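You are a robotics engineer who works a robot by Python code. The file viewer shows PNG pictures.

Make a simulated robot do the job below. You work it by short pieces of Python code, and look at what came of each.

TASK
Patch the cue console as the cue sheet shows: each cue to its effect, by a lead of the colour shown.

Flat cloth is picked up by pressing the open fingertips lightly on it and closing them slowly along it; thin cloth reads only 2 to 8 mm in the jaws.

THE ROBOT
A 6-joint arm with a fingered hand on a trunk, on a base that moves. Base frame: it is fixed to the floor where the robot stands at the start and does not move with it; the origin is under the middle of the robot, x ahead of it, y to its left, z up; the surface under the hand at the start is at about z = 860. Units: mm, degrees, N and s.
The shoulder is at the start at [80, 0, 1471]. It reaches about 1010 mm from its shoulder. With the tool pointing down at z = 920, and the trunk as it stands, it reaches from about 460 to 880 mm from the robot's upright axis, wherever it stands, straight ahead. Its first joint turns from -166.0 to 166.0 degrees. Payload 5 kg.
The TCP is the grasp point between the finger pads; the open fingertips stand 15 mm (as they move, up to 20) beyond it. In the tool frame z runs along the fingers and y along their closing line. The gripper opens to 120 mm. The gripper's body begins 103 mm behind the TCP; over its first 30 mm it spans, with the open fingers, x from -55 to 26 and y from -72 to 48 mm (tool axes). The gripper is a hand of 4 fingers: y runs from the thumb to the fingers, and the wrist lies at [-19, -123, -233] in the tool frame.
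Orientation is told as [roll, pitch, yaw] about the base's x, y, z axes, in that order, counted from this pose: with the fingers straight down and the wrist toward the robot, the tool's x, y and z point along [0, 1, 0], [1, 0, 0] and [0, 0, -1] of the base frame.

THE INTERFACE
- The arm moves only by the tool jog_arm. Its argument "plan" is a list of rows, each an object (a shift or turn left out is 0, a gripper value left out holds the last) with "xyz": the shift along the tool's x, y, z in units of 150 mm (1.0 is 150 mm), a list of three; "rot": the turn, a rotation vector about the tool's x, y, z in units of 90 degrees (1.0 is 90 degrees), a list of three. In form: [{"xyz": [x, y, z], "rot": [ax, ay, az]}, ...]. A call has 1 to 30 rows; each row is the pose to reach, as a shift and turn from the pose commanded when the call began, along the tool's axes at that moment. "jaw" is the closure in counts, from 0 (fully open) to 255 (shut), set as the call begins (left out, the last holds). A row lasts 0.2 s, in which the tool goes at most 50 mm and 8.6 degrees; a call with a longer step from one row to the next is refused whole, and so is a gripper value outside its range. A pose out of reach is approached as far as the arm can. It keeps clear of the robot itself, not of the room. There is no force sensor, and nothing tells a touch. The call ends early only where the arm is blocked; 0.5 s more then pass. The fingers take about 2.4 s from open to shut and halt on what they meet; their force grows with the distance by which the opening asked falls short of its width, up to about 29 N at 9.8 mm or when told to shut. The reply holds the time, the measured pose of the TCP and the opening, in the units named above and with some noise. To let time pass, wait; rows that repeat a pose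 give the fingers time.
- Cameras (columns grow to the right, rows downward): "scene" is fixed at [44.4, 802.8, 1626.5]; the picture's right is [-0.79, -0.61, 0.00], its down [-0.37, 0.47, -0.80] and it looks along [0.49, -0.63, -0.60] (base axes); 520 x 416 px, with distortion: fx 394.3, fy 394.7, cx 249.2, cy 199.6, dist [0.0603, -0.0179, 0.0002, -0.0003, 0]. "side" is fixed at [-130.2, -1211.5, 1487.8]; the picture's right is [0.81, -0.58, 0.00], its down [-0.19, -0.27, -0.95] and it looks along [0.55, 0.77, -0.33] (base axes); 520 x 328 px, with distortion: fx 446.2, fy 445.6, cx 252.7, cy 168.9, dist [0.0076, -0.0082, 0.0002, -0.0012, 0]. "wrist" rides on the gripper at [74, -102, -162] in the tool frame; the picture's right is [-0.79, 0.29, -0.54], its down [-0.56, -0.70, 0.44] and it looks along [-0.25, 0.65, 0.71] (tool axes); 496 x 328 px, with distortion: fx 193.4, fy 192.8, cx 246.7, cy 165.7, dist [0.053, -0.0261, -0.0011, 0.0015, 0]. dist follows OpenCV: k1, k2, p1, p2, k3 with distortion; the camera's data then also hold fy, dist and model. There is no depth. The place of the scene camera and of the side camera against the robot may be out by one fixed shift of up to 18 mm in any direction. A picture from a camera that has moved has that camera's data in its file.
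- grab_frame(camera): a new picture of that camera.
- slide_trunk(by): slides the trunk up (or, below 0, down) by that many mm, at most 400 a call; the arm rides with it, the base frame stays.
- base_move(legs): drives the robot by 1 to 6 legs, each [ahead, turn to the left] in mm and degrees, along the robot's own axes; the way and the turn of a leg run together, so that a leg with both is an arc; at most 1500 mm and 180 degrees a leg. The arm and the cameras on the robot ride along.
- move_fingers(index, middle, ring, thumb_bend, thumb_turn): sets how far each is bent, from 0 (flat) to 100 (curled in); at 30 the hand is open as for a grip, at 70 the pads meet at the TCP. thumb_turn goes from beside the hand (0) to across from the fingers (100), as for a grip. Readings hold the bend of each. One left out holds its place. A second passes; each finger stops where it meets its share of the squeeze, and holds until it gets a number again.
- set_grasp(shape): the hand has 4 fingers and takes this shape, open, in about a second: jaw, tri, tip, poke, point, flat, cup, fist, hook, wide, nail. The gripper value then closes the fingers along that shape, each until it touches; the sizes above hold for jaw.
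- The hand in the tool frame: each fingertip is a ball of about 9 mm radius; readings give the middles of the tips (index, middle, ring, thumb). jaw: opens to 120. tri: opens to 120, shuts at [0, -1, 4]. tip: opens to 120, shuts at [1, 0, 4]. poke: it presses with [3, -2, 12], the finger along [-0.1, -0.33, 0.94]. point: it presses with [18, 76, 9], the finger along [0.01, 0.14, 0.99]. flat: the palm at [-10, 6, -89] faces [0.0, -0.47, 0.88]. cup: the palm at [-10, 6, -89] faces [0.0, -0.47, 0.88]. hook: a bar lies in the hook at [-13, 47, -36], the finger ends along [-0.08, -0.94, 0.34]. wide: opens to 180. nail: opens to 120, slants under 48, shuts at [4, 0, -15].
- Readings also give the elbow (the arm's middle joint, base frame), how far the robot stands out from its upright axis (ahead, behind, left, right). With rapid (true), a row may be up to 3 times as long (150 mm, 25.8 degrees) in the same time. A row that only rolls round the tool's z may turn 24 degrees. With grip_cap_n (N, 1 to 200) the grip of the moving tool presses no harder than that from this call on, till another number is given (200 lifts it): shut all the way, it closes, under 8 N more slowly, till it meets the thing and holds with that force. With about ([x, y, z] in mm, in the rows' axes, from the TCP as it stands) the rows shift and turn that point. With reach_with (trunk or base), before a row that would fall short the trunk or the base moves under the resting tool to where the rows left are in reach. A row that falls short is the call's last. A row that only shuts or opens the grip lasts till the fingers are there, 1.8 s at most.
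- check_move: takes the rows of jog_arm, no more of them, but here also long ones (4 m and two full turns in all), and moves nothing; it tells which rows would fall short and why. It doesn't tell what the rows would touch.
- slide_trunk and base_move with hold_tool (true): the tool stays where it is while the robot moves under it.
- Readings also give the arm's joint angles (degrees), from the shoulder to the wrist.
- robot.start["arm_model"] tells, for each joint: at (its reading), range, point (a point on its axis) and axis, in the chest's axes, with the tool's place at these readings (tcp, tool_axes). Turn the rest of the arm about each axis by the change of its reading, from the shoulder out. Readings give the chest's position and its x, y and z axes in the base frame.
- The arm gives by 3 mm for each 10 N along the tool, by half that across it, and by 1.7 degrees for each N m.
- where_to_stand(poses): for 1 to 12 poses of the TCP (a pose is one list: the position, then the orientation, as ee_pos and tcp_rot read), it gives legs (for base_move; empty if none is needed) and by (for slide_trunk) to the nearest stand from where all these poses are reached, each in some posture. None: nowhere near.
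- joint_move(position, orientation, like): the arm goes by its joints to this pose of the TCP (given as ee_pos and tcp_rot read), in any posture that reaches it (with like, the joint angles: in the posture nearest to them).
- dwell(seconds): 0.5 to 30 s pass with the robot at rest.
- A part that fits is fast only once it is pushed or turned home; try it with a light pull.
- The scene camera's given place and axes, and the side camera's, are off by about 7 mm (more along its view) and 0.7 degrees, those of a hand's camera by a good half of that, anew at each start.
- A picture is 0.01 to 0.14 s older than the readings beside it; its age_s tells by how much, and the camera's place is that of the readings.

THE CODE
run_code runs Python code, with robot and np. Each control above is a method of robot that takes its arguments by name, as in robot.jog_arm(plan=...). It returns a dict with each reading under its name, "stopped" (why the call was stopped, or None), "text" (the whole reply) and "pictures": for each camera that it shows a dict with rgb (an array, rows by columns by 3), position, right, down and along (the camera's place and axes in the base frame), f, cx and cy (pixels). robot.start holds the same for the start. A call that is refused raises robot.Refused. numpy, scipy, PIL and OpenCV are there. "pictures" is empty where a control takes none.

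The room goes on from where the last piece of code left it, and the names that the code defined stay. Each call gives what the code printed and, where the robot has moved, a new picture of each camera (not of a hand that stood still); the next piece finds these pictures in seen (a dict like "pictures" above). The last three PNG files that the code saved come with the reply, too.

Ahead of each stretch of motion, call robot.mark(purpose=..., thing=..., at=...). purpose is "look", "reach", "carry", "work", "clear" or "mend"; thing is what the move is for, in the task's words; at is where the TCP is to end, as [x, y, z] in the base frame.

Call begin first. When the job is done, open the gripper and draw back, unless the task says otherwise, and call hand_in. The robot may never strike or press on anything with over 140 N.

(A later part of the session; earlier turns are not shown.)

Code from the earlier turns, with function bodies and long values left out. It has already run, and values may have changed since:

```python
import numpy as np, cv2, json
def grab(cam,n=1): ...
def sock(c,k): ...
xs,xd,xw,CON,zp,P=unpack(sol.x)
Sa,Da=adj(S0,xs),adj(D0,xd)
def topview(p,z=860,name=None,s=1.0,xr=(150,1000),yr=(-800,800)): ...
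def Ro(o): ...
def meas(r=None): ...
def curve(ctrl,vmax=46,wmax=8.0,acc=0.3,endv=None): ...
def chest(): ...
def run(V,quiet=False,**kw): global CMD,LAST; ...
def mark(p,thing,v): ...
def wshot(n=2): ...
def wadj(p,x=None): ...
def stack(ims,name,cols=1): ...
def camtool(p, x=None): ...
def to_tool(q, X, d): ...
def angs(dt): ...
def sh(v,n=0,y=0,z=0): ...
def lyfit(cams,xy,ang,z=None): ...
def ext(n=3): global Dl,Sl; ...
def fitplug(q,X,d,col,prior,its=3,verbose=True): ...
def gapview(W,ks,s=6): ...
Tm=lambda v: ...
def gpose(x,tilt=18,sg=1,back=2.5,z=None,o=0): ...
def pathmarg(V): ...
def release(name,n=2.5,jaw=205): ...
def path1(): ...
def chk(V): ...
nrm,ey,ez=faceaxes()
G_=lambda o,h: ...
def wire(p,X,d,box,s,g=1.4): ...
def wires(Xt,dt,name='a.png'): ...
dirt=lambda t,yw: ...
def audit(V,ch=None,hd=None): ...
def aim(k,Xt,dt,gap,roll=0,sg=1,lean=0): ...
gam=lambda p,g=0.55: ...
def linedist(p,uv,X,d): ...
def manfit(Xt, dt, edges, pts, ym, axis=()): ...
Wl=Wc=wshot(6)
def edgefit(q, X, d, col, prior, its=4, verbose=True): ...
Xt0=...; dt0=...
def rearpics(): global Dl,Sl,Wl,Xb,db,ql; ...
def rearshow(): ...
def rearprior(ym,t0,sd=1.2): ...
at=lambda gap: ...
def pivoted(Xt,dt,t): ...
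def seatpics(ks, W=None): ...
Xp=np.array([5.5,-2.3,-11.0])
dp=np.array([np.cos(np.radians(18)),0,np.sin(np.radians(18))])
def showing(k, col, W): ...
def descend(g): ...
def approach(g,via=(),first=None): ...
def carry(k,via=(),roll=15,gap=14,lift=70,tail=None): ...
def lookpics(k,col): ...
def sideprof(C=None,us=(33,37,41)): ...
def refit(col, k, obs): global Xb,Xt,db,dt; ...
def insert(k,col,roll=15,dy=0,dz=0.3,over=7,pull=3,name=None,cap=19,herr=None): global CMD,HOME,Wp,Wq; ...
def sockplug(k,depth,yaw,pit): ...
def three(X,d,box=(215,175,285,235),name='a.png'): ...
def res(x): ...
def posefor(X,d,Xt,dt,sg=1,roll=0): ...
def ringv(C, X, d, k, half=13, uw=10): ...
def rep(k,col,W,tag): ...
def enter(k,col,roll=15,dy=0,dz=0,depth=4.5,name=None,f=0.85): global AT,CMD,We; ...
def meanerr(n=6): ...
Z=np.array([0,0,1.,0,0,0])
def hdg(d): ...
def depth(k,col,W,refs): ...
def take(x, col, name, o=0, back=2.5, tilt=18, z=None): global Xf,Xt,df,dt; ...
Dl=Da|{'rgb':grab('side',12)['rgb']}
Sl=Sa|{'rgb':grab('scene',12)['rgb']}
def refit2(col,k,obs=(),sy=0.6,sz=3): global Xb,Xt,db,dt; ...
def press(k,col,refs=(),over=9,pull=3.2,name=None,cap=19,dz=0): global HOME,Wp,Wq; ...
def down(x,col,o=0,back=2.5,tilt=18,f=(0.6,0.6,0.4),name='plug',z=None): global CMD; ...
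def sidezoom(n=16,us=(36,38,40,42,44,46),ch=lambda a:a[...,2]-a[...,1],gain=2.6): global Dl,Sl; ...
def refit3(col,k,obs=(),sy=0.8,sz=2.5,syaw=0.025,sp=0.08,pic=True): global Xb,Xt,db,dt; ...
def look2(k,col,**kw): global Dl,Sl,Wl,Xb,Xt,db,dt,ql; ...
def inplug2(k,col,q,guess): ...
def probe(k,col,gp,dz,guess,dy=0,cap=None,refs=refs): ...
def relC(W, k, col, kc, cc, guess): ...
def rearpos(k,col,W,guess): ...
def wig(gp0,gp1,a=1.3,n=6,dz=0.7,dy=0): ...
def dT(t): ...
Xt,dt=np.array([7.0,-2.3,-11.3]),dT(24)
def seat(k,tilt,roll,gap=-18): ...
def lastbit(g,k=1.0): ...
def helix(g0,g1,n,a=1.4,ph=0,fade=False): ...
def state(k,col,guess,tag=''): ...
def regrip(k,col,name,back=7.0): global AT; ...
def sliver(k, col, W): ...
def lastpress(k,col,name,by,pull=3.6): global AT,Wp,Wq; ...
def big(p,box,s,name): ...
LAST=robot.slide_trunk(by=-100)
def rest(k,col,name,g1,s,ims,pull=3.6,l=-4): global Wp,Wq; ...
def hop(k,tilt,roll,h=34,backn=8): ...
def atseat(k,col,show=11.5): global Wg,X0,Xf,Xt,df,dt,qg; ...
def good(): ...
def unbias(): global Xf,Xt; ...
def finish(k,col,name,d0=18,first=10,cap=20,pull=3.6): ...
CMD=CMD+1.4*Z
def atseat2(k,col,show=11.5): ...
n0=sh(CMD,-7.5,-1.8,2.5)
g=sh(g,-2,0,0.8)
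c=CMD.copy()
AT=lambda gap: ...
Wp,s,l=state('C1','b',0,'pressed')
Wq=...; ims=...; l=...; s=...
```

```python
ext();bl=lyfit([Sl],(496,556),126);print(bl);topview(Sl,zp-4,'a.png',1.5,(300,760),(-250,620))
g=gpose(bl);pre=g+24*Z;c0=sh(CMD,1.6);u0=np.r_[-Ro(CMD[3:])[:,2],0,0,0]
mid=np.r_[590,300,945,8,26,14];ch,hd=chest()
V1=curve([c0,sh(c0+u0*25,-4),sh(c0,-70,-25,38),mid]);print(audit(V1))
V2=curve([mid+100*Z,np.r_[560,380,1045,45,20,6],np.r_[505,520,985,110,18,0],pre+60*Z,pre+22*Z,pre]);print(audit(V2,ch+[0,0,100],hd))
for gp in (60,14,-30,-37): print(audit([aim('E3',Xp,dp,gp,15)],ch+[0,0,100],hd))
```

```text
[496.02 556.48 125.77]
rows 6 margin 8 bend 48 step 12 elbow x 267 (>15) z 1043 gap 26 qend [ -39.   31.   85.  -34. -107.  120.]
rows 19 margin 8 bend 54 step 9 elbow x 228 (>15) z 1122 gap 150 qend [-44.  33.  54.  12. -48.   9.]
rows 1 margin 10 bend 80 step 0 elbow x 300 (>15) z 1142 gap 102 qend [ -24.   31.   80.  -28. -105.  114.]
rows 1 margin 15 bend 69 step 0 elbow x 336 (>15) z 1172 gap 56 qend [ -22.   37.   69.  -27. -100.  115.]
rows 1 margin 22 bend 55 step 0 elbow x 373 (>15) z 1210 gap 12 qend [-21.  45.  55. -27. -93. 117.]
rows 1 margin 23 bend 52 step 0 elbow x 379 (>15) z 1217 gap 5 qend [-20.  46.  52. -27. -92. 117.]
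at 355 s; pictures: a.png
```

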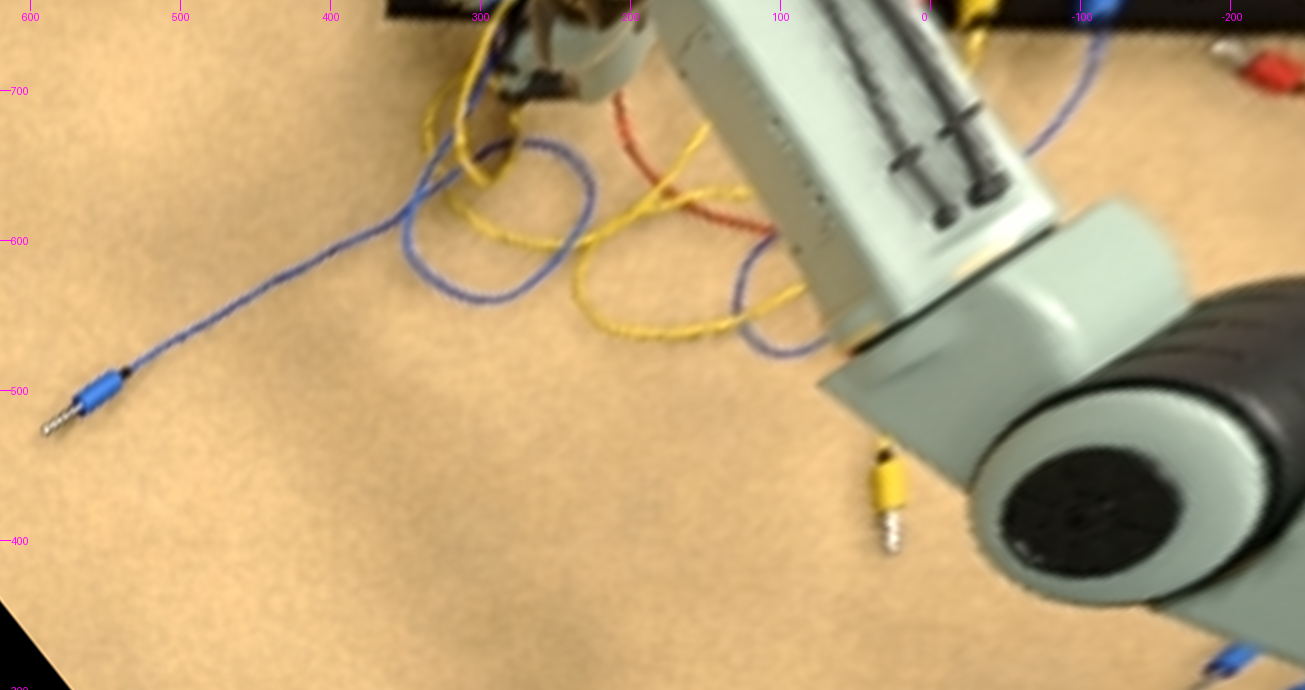

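```python
g=gpose(bl,20,back=4);pre=g+24*Z
V2=curve([mid+100*Z,np.r_[560,380,1045,45,22,6],np.r_[505,520,985,110,20,0],pre+60*Z,pre+22*Z,pre])
release('blue plug in CUE 1',1.6,jaw=203);run(V1)
LAST=robot.slide_trunk(by=100);CMD=CMD+100*Z;print(LAST['stopped'],meas()-CMD)
mark('reach','blue plug for WIND',g);run(V2)
Wg=wshot(2);topview(wadj(Wg),zp,'b.png',3,(400,620),(440,660))
```

```text
t 357.5 stop None pose [588.8 300.9 945.5   8.1  26.2  14.2] err [-1.2  0.9  0.5  0.1  0.2  0.2] w 25.6 tips [3.7, 21.6, -14.7] [2.8, -21.6, -17.1] chz 1372.4
None [-1.1   1.35 -1.43  0.    0.    0.2 ]
t 363.4 stop None pose [495.2 555.3 890.5 125.7  20.    0. ] err [-3.1  2.  -0.1 -0.1 -0.   0. ] w 25.3 tips [3.7, 21.6, -14.7] [2.8, -21.6, -17.1] chz 1471.6
at 363 s; pictures: scene, wrist, side, b.png
```

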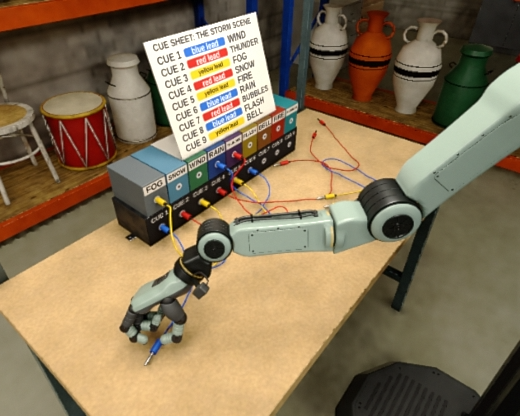

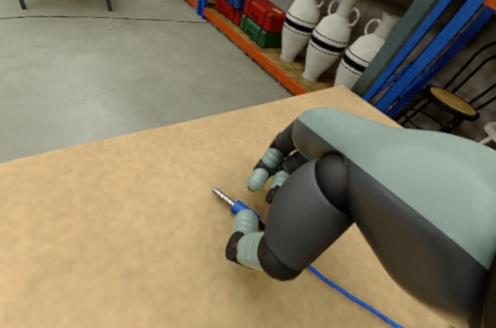

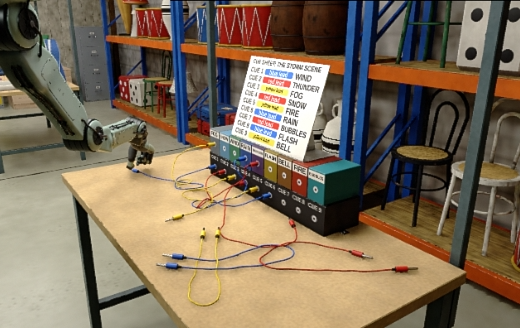

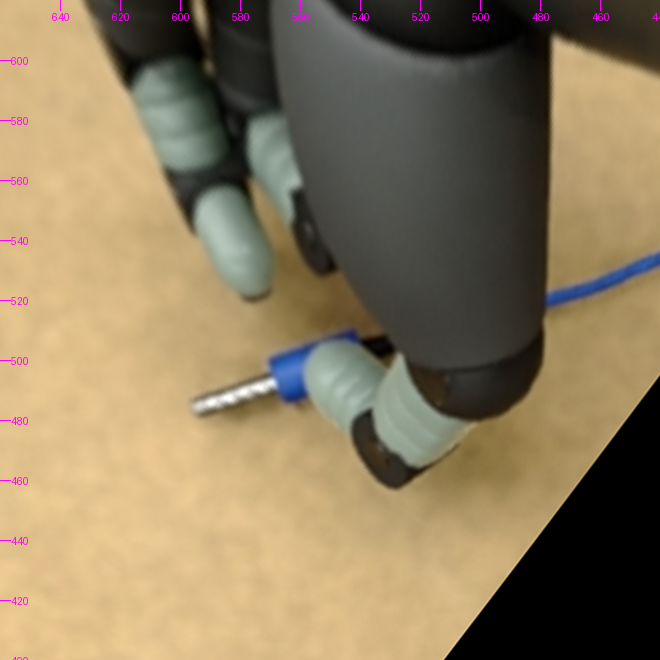

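```python
if take([498,554,108],'b','blue plug for WIND',z=866.2,back=3.5,tilt=20):
    e=aim('E3',Xt,dt,31,15);V,pi=carry('E3',via=[np.r_[500,470,990,80,20,4],np.r_[530,300,1030,25,20,12]],lift=60,tail=[sh(e,-70,15,18),sh(e,-20,0,1)]);print(audit(V))
    mark('carry','blue plug to WIND',pi);run(V,grip_cap_n=10);look2('E3','b')
```

```text
no sockets seen
 fit cost 2.5 pin n=11 rms 0.14 body n=3 w 13.6 tip nan front 15.7 rear -15.6
 plug [497.81 553.05 867.17] ang 108.8 in tool [-8.36 -1.53 12.07] [19.87 17.13]
 hand err [-2.   2.7  2.3]
t 364.9 stop None pose [498.5 547.  865.  109.2  19.9  -0.1] err [-0.4 -2.7 -1.2  0.4 -0.1 -0.1] w 25.3 tips [3.7, 21.6, -14.7] [2.8, -21.6, -17.1] chz 1471.7
 no sockets seen
 fit cost 1.1 pin n=4 rms 0.08 body n=3 w 13.5 tip 46.1 front 15.6 rear -16.4
 plug [496.96 552.59 867.17] ang 109.6 in tool [  7.96  -1.68 -10.55] [19.92 -0.57]
 fit cost 1.2 pin n=4 rms 0.09 body n=3 w 13.6 tip 45.9 front 15.5 rear -16.5
 closed w 16.7 [4.7, 14.6, -14.6] [3.1, -17.9, -16.9] in tool [  8.3   -2.19 -10.87] [19.9   0.34] ym -2.5 hz 12.8/13.0
at 366 s; pictures: scene, wrist, side
```

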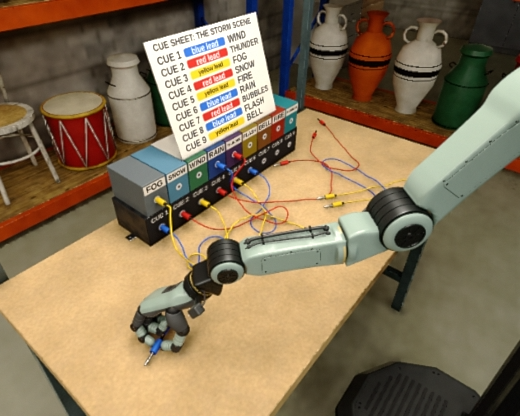

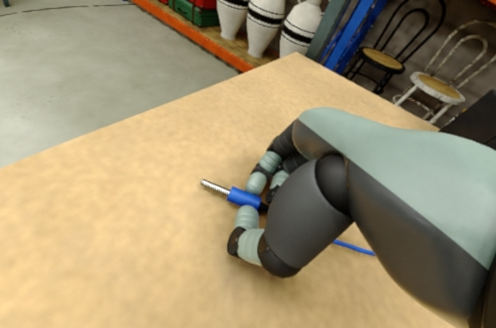

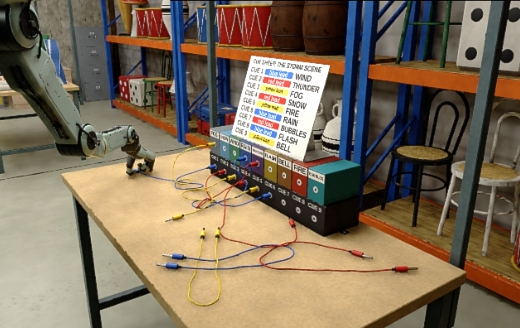

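```python
def close(col,dz=0,cap=5):
    global Xt0,dt0,Xt,dt,Wc
    r=run([CMD+[0,0,dz,0,0,0]],jaw=255,grip_cap_n=cap,quiet=True)
    if r['gripper_width']>13: r=run([CMD,CMD],jaw=255,grip_cap_n=8,quiet=True)
    ft=r['fingertips']
    Wc=wshot(2);up=Ro(meas()[3:]).T@[0,0,1.];ym=(ft[0][1]+ft[3][1])/2-0.9
    hz=(to_tool(wadj(Wc),np.r_[CMD[:2],zp],nrm)[0])@up
    Xs=np.array([Xt[0],ym,-10.7])
    Xt0,dt0=fitplug(camtool(Wc),Xs,dt,col,lambda X,d:[(X@up-hz)/1.5,(X[2]+10.5)/0.9,(X[1]-ym)/0.7,(d@up)/0.003],its=4)
    Xt,dt=Xt0.copy(),dt0.copy();print(' closed w',r['gripper_width'],ft[0],ft[3],'in tool',Xt0,angs(dt0),'ym %.1f hz %.1f/%.1f'%(ym,hz,Xt0@up))
    return r['gripper_width']
w=close('b',cap=8)
if 5<w<13.5:
    e=aim('E3',Xt,dt,31,15);V,pi=carry('E3',via=[np.r_[500,470,990,80,20,4],np.r_[530,300,1030,25,20,12]],lift=60,tail=[sh(e,-70,15,18),sh(e,-20,0,1)]);print(audit(V))
    mark('carry','blue plug to WIND',pi);run(V,grip_cap_n=10);look2('E3','b')
```

```text
fit cost 0.8 pin n=3 rms 0.07 body n=3 w 13.8 tip 46.0 front 15.5 rear -16.6
 closed w 10.9 [5.4, 11.6, -15.4] [2.4, -17.5, -17.9] in tool [  8.22  -3.62 -10.67] [19.9  -1.86] ym -3.9 hz 12.3/12.8
rows 24 margin 5 bend 56 step 8 elbow x 209 (>15) z 1108 gap 61 qend [ -22.   37.   69.  -28. -100.  118.]
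t 371.6 stop None pose [683.1 164.2 996.3  -3.2  19.3  15. ] err [ 1.7  0.6 -0.6 -0.1 -0.1  0. ] w 5.4 tips [4.8, 10.8, -14.4] [3.5, -16.6, -16.4] chz 1471.6
 sockets ['E2', 'E3'] shift [ 0.6   1.2   0.52 -0.01  0.02  0.01] cost 1.0
 fit cost 1.0 pin n=10 rms 0.05 body n=3 w 13.7 tip nan front 15.7 rear -16.4
 ym -3.8 in hand [ 7.24 -3.96 -6.92] [19.36 -1.77] tip rel socket [-12.65   0.27  -4.21] yaw,pitch [-0.19  0.43]
 hand err [ 1.  -0.9 -0.9]
at 372 s; pictures: scene, wrist, side, b.png
```

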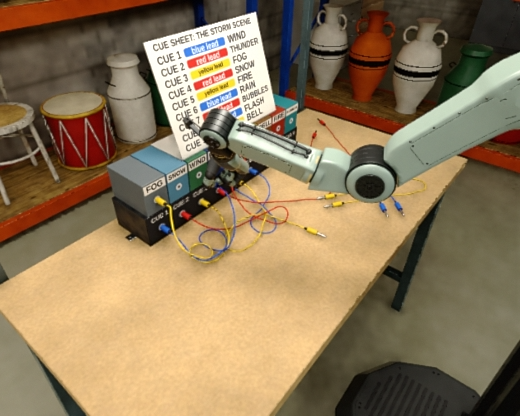

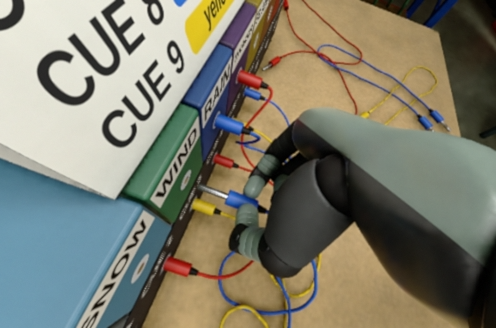

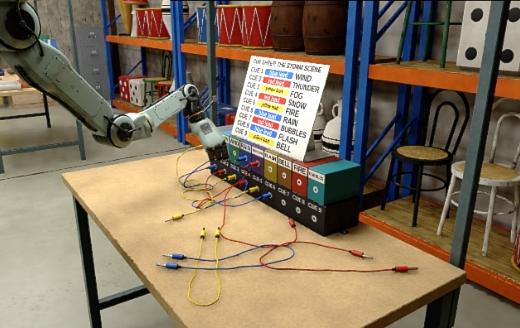

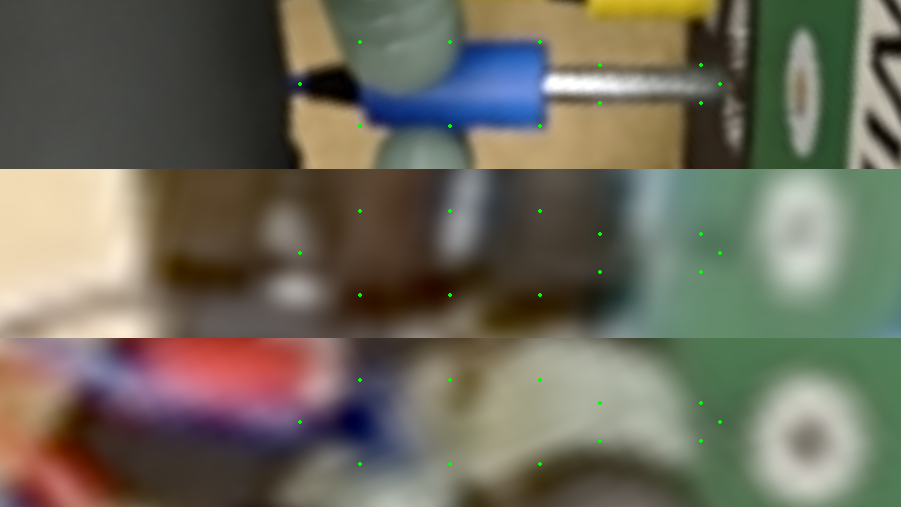

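```python
sidezoom(us=(34,36,38,40,42,44,46,58),ch=lambda a:a[...,1]-a[...,0])
```

```text
v     [-10  -9  -8  -7  -6  -5  -4  -3  -2  -1   0   1   2   3   4   5   6   7   8   9  10]
34 L   [115 115 114 111 105  99  93  88  83  83  83  84  84  83  82  81  79  79  78  79  79]
   chr [28 27 26 25 23 22 21 20 19 18 18 19 20 21 22 24 26 27 28 30 31]
36 L   [99 97 94 92 89 87 84 83 84 87 90 92 93 91 89 85 82 81 80 79 78]
   chr [32 31 30 28 27 25 24 24 23 23 24 24 25 26 28 29 31 32 33 33 34]
38 L   [82 81 80 78 77 77 75 75 75 77 80 82 83 82 80 77 76 76 76 77 76]
   chr [36 34 33 32 31 29 28 27 27 26 26 27 28 29 31 32 34 35 36 37 38]
40 L   [77 76 75 74 72 70 68 65 63 64 66 70 73 75 75 74 73 73 74 74 74]
   chr [38 36 35 34 33 31 30 29 29 29 30 31 32 33 34 35 37 38 39 39 39]
42 L   [74 73 71 69 66 63 60 57 55 55 58 63 67 71 72 72 71 71 71 71 71]
   chr [39 38 36 35 34 33 32 31 31 31 32 32 33 35 36 37 38 39 40 40 40]
44 L   [71 70 68 66 63 60 57 54 52 52 55 59 63 67 69 69 69 70 70 70 70]
   chr [39 38 37 36 35 34 33 32 32 32 33 33 34 36 37 38 39 40 40 41 41]
46 L   [70 70 68 66 63 60 57 54 52 52 54 57 61 65 67 68 69 69 70 70 69]
   chr [38 37 36 34 33 33 32 32 32 32 33 34 35 36 37 38 39 39 40 41 41]
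58 L   [175 176 167 153 142 134 130 130 136 150 168 180 181 172 158 140 121 104  92  81  70]
   chr [15 12 10  9  7  6  6  7  7  8  9 11 13 16 18 21 24 28 30 32 35]
at 372 s; pictures: a.png
```

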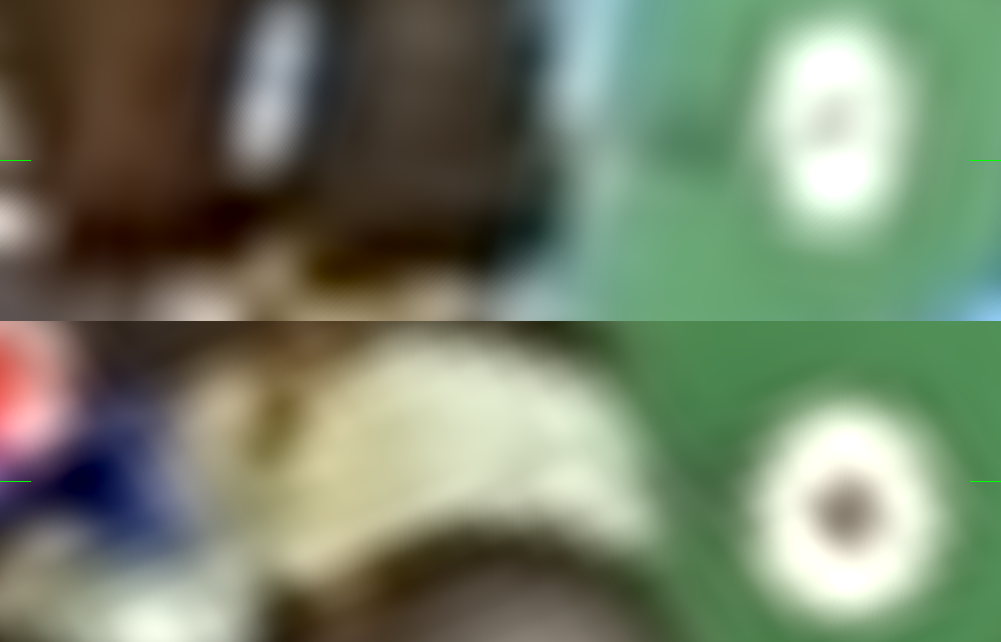

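```python
refit3('b','E3',[(Dl,42,-1.8,0.5),(Sl,-20,0,0.7)],pic=False)
enter('E3','b',name='blue plug into WIND',f=0.9)
```

```text
fit cost 1.2 pin n=10 rms 0.05 body n=3 w 13.6 tip nan front 15.7 rear -16.3
 ym -3.8 in hand [ 7.36 -4.3  -7.49] [18.1  -2.51] tip rel socket [-12.74   0.75  -2.45] yaw,pitch [0.2  1.84]
  rows 1 margin 19 bend 56 step 0 elbow x 372 (>15) z 1207 gap 22 qend [-21.  44.  56. -27. -96. 118.]
t 373.3 stop None pose [ 699.   161.2 1001.1   -3.6   17.3   15.1] err [-0.5 -0.6  1.   0.1 -0.1  0.2] w 5.4 tips [4.8, 10.8, -14.4] [3.5, -16.6, -16.4] chz 1471.6
  entered slip 0.0 side [-0.2 -0.2 -0.2] pin [-0.3 -0.3 -0.4 -0.4] showing 23.1 (hc 22) abs 22.7 load [-0.4 -0.1  1.1] w 5.4
at 373 s; pictures: scene, wrist, side, a.png
```

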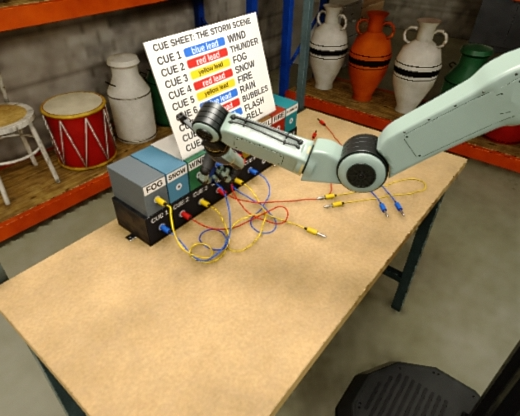

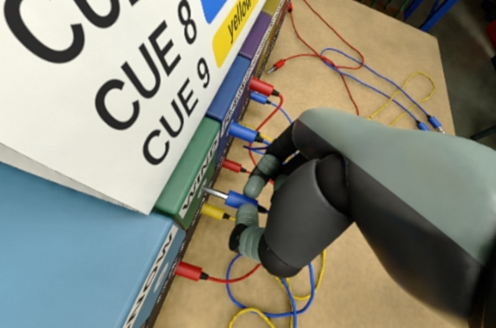

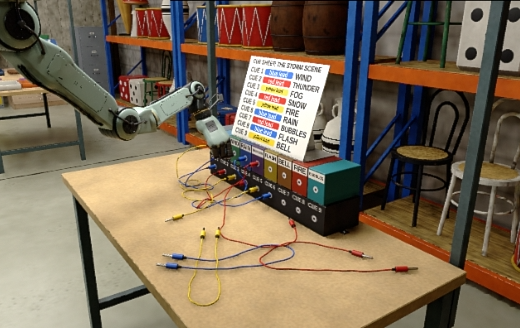

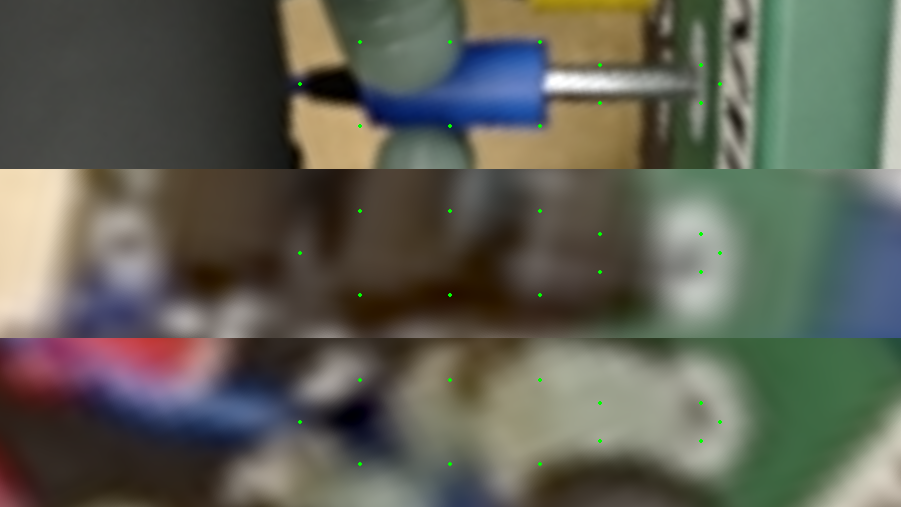

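```python
def pushin(k,col,name,dtilt=6,dz=-1.5):
    global AT
    A0=AT;c=A0(-4.5);Xc=sock(CON,k)+nrm*(4.5-45);Xl=Ro(c[3:]).T@(Xc-c[:3]);P=Xl-3.5*(Ro(c[3:]).T@nrm)   # the pinch, from PIN, in tool axes
    def A1(gap):
        f=np.clip((-gap-7)/13,0,1);p=A0(gap);piv=p[:3]+Ro(p[3:])@P;o=p[3:]+[0,dtilt*f,0]
        return sh(np.r_[piv-Ro(o)@P,o],0,0,dz*np.clip((-gap-10)/14,0,1))
    AT=A1;mark('work','press home the '+name,AT(-30));print(' ',audit([AT(-30),AT(-36)]))
    run([AT(-8),AT(-11.5)],quiet=True)
    run([AT(-14.5)]+helix(-15.5,-28,8,1.4),grip_cap_n=18,quiet=True)
    W,s,l=state(k,col,8,'half');ims=gapview(W,[k],8);print('  ',LAST['fingertips'][0],LAST['fingertips'][3])
    if s>9.5 or LAST['gripper_width']<4.5: stack(ims,'a.png');print('STUCK');return False
    return rest(k,col,name,-28,s+0.5,ims,3.6,l)
print(pushin('E3','b','blue plug in WIND'))
```

```text
rows 2 margin 23 bend 57 step 2 elbow x 358 (>15) z 1193 gap 10 qend [-21.  43.  57. -29. -92. 123.]
  half showing 12.0 (front says 12.6) load [-4.2  2.8  0.7] [-3.7  1.2  0.6] in tool [  1.6  -2.4 -10.1] w 6.1
   [7.3, 10.5, -13.6] [2.6, -15.1, -16.5]
STUCK
False
at 376 s; pictures: scene, wrist, side, a.png
```

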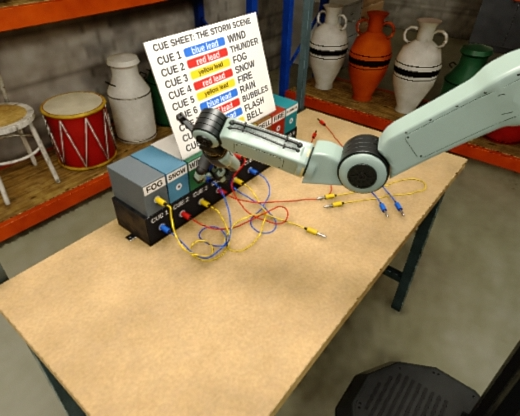

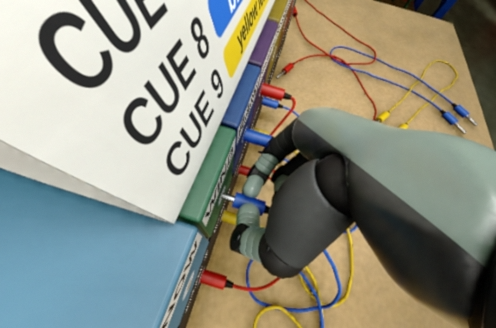

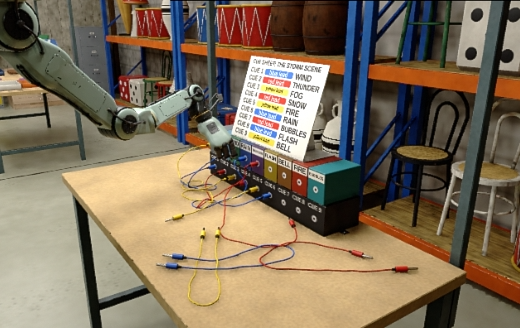

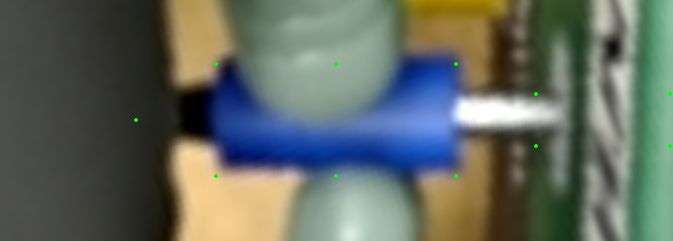

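```python
def fresh(k,col,name,show,ease=(0,0,0),tilt=26,roll=13,purpose='work'):
    # the plug stands in its socket by itself: open a little, settle lower and further back, and press it home
    global CMD
    n0=sh(CMD,*ease);g=sh(seat(k,tilt,roll,show-30),-1.3,0,-0.2);mark(purpose,name+', deeper grip',g)
    run([n0,n0],jaw=212,quiet=True);run([(n0+g)/2,g],quiet=True);atseat2(k,col,show)
    if good(): return regrip(k,col,name,back=8)
    print('NOT GOOD');return False
print(fresh('E3','b','blue plug in WIND',12,ease=(-4,1.2,0.5),purpose='mend'))
```

```text
sockets ['E2'] shift [-0.18 -0.27 -0.01  0.01 -0.    0.  ] cost 0.1
 fit cost 0.4 pin n=0 rms 0.00 body n=3 w 14.6 tip nan front 15.7 rear -17.6
 off [ 1.4 -0.4 -0. ] hdg -1.2 in tool [  8.2   -1.88 -10.86] [25.96 -0.05] he [0.7 0.  0.2]
 unbiased [  7.19  -1.88 -11.35]
t 379.8 stop None pose [713.6 164.6 995.3  -1.2  26.   13.3] err [-0.1  0.4 -0.4 -0.1 -0.   0.3] w 8.9 tips [3.9, 11.8, -15.2] [3.4, -15.7, -16.8] chz 1470.2
 fix [ 0.   0.  -0.8] depth 18.3 rows 2 margin 25 bend 59 step 2 elbow x 350 (>15) z 1184 gap 11 qend [-22.  41.  59. -32. -89. 122.]
  half showing 7.1 (front says 6.6) load [-4.7 -0.4 -1.1] [-4.4 -0.4 -1. ] in tool [  8.1  -2.  -13.3] w 8.6
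  pressed showing -1.0 (front says -0.6) load [-5.2  0.5  0.1] [-5.2 -0.6 -0. ] in tool [  7.3  -2.2 -12.3] w 9.0
  pulled showing 0.1 (front says 0.4) load [ 0.2 -0.2 -0.5] [ 0.2  0.6 -1.2] in tool [  9.5  -2.8 -11.6] w 8.3
True
at 384 s; pictures: scene, wrist, side, b.png, a.png
```

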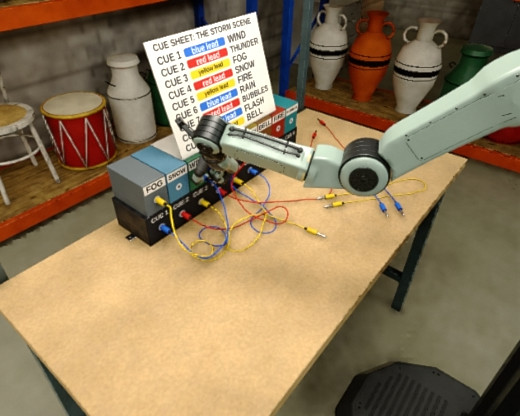

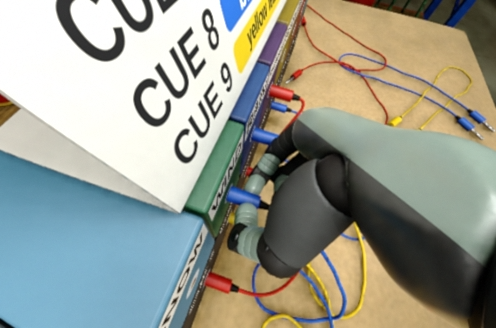

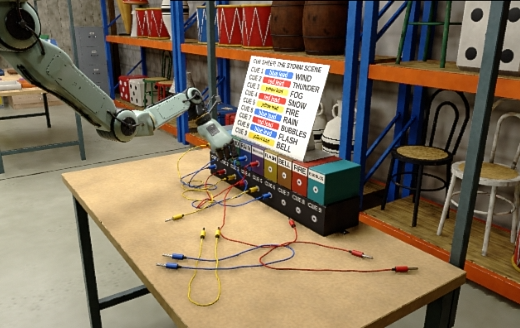

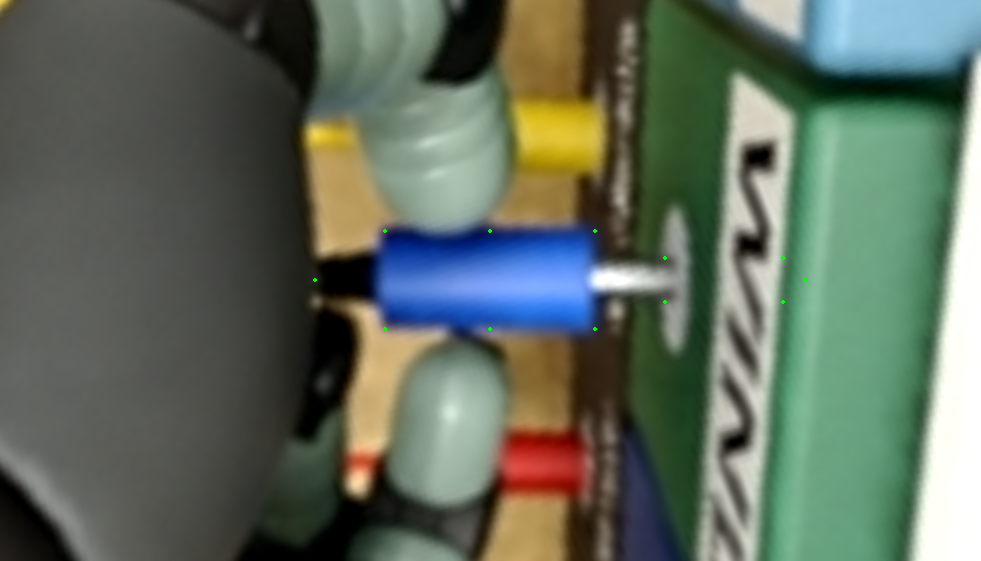

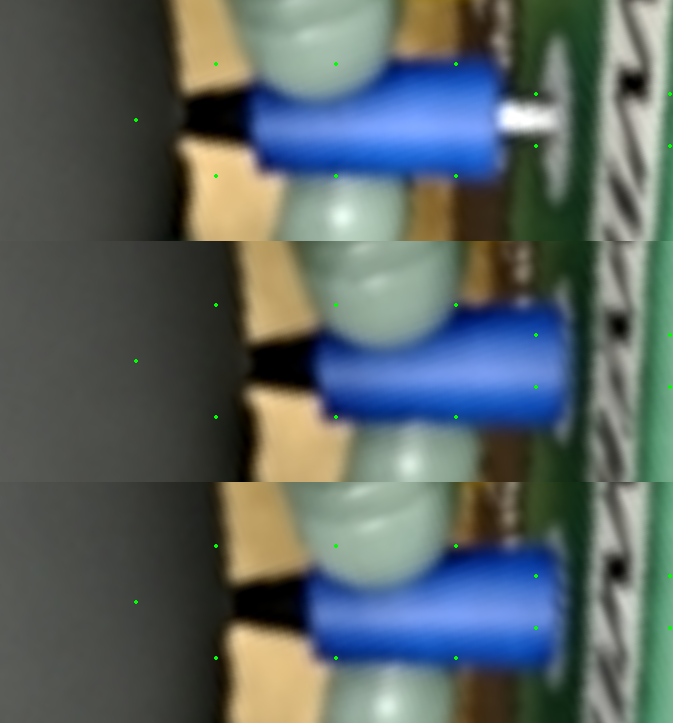

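```python
def morepull(k,col,l):
    global Wq
    if l<1.6:
        run([sh(CMD,l-2.6)],quiet=True);Wq,s,l=state(k,col,0,'pulled')
    return l
LP=morepull('E3','b',0.2)
Sl=Sa|{'rgb':grab('scene',8)['rgb']};Dl=Da|{'rgb':grab('side',10)['rgb']}
topview(Dl,zp-4,'a.png',1.6,(230,850),(-680,200));topview(Sl,zp-4,'b.png',1.6,(230,850),(-680,200))
W=wshot(6);big(W,(250,0,496,150),6,'c.png')
```

```text
pulled showing -1.4 (front says -1.0) load [ 3.6  1.6 -0.4] [2.6 0.9 1.4] in tool [ 10.1  -1.  -11.8] w 7.9
at 384 s; pictures: scene, wrist, side, a.png, b.png, c.png
```

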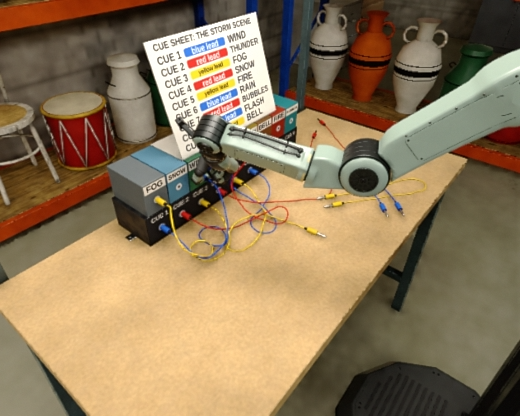

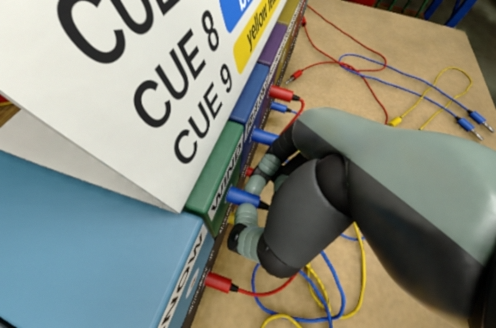

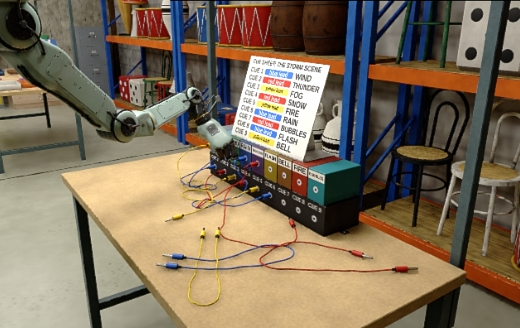

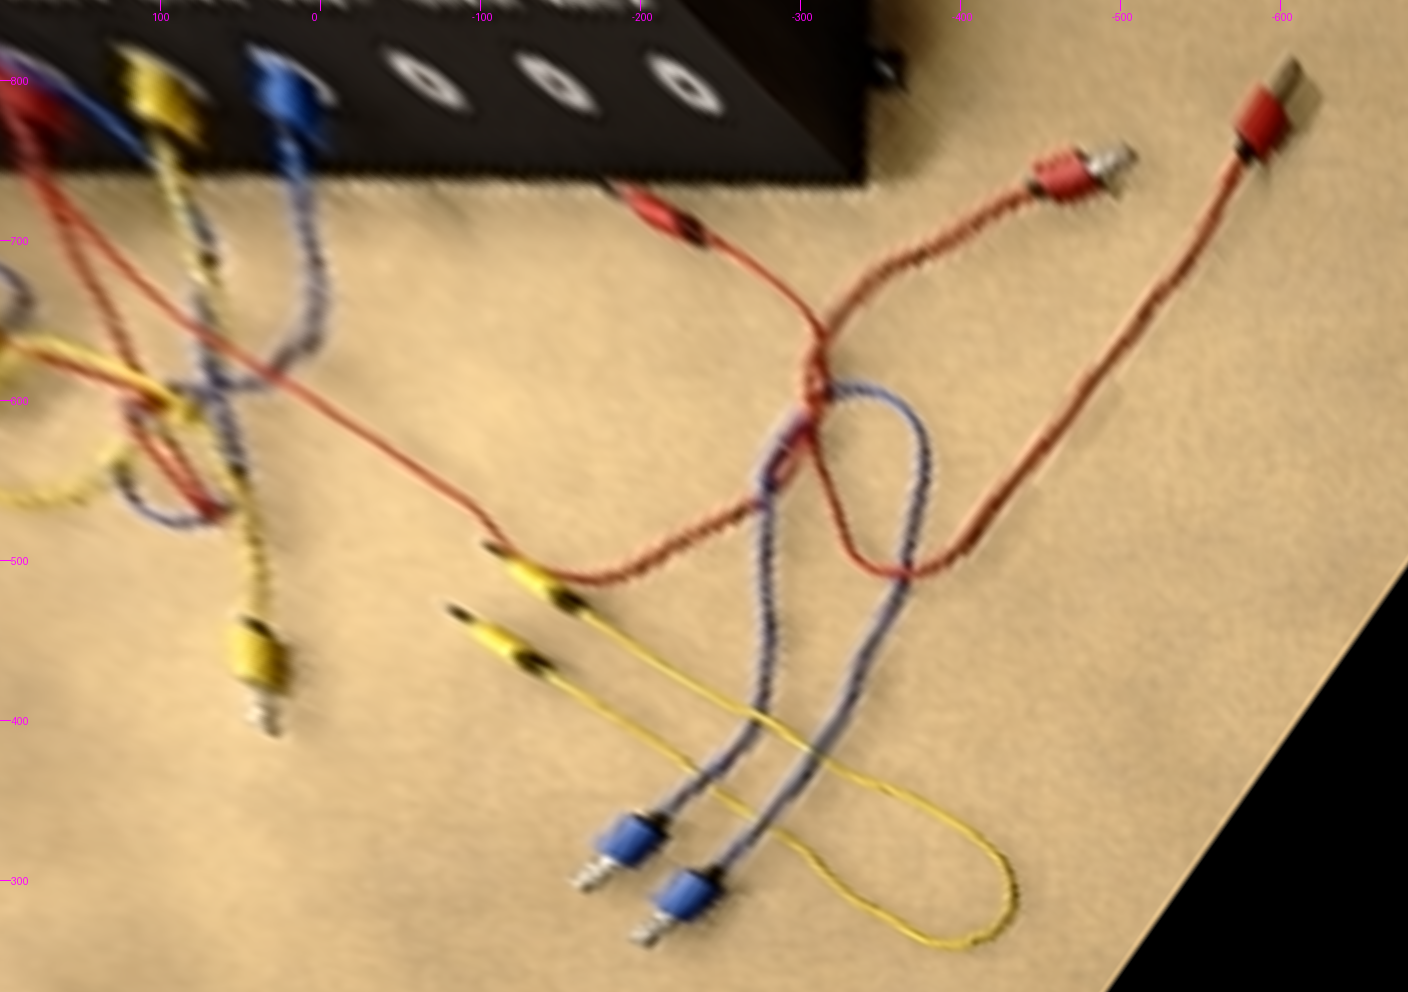

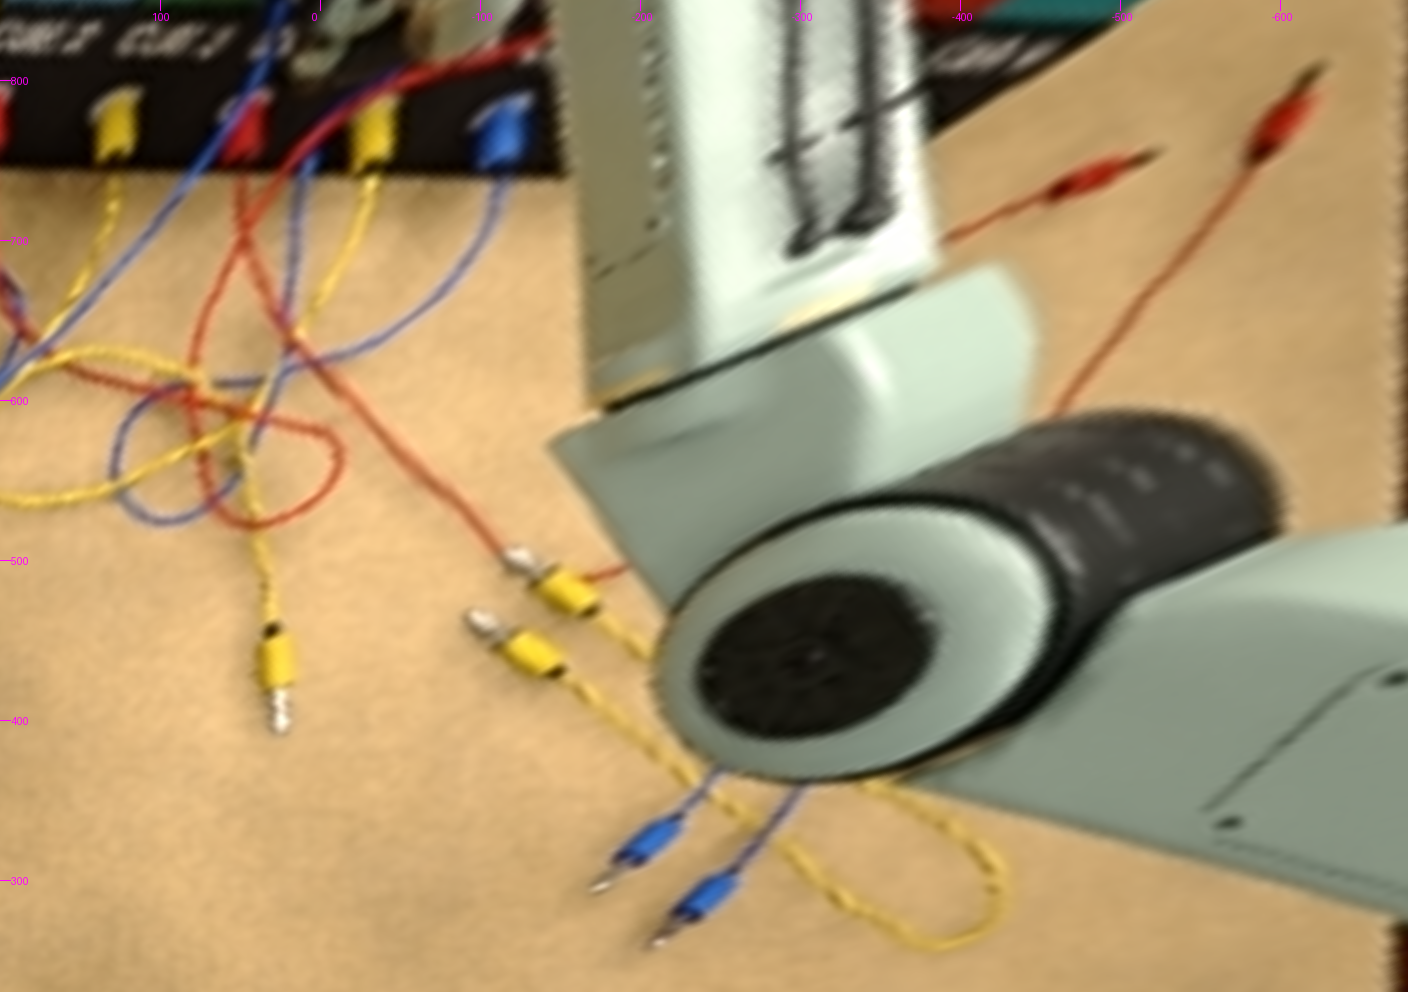

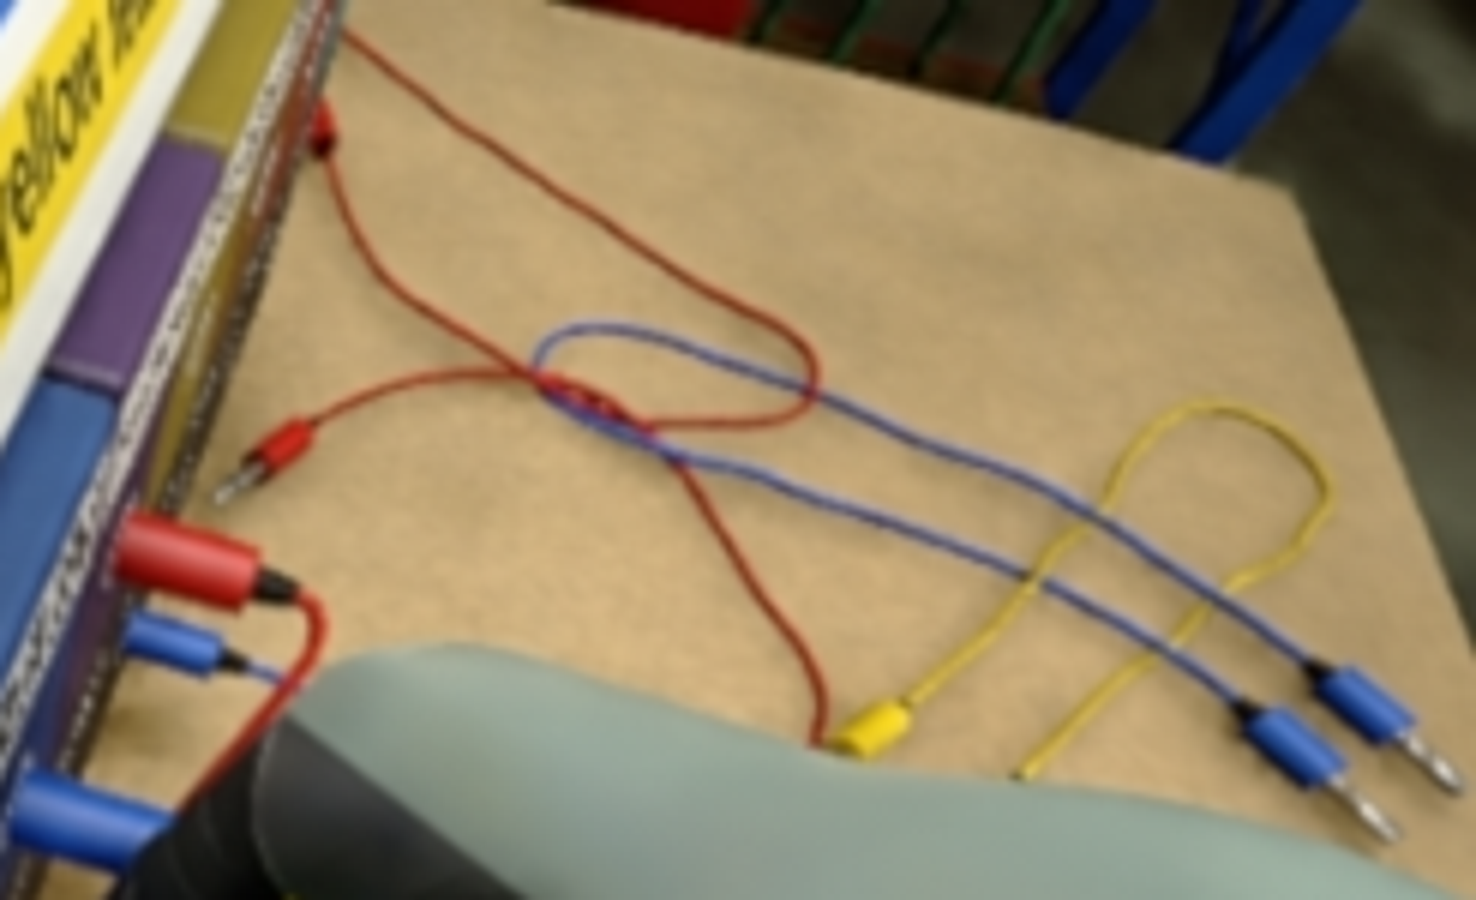

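```python
S0=Sa|{'rgb':np.asarray(robot.start['pictures']['scene']['rgb']).astype(float)};D0=Da|{'rgb':np.asarray(robot.start['pictures']['side']['rgb']).astype(float)}
topview(D0,zp-4,'a.png',1.5,(230,850),(-680,200));topview(S0,zp-4,'b.png',1.5,(230,850),(-680,200))
topview(wadj(W),864,'c.png',5,(480,700),(-420,-200))
```

```text
at 384 s; pictures: a.png, b.png, c.png
```

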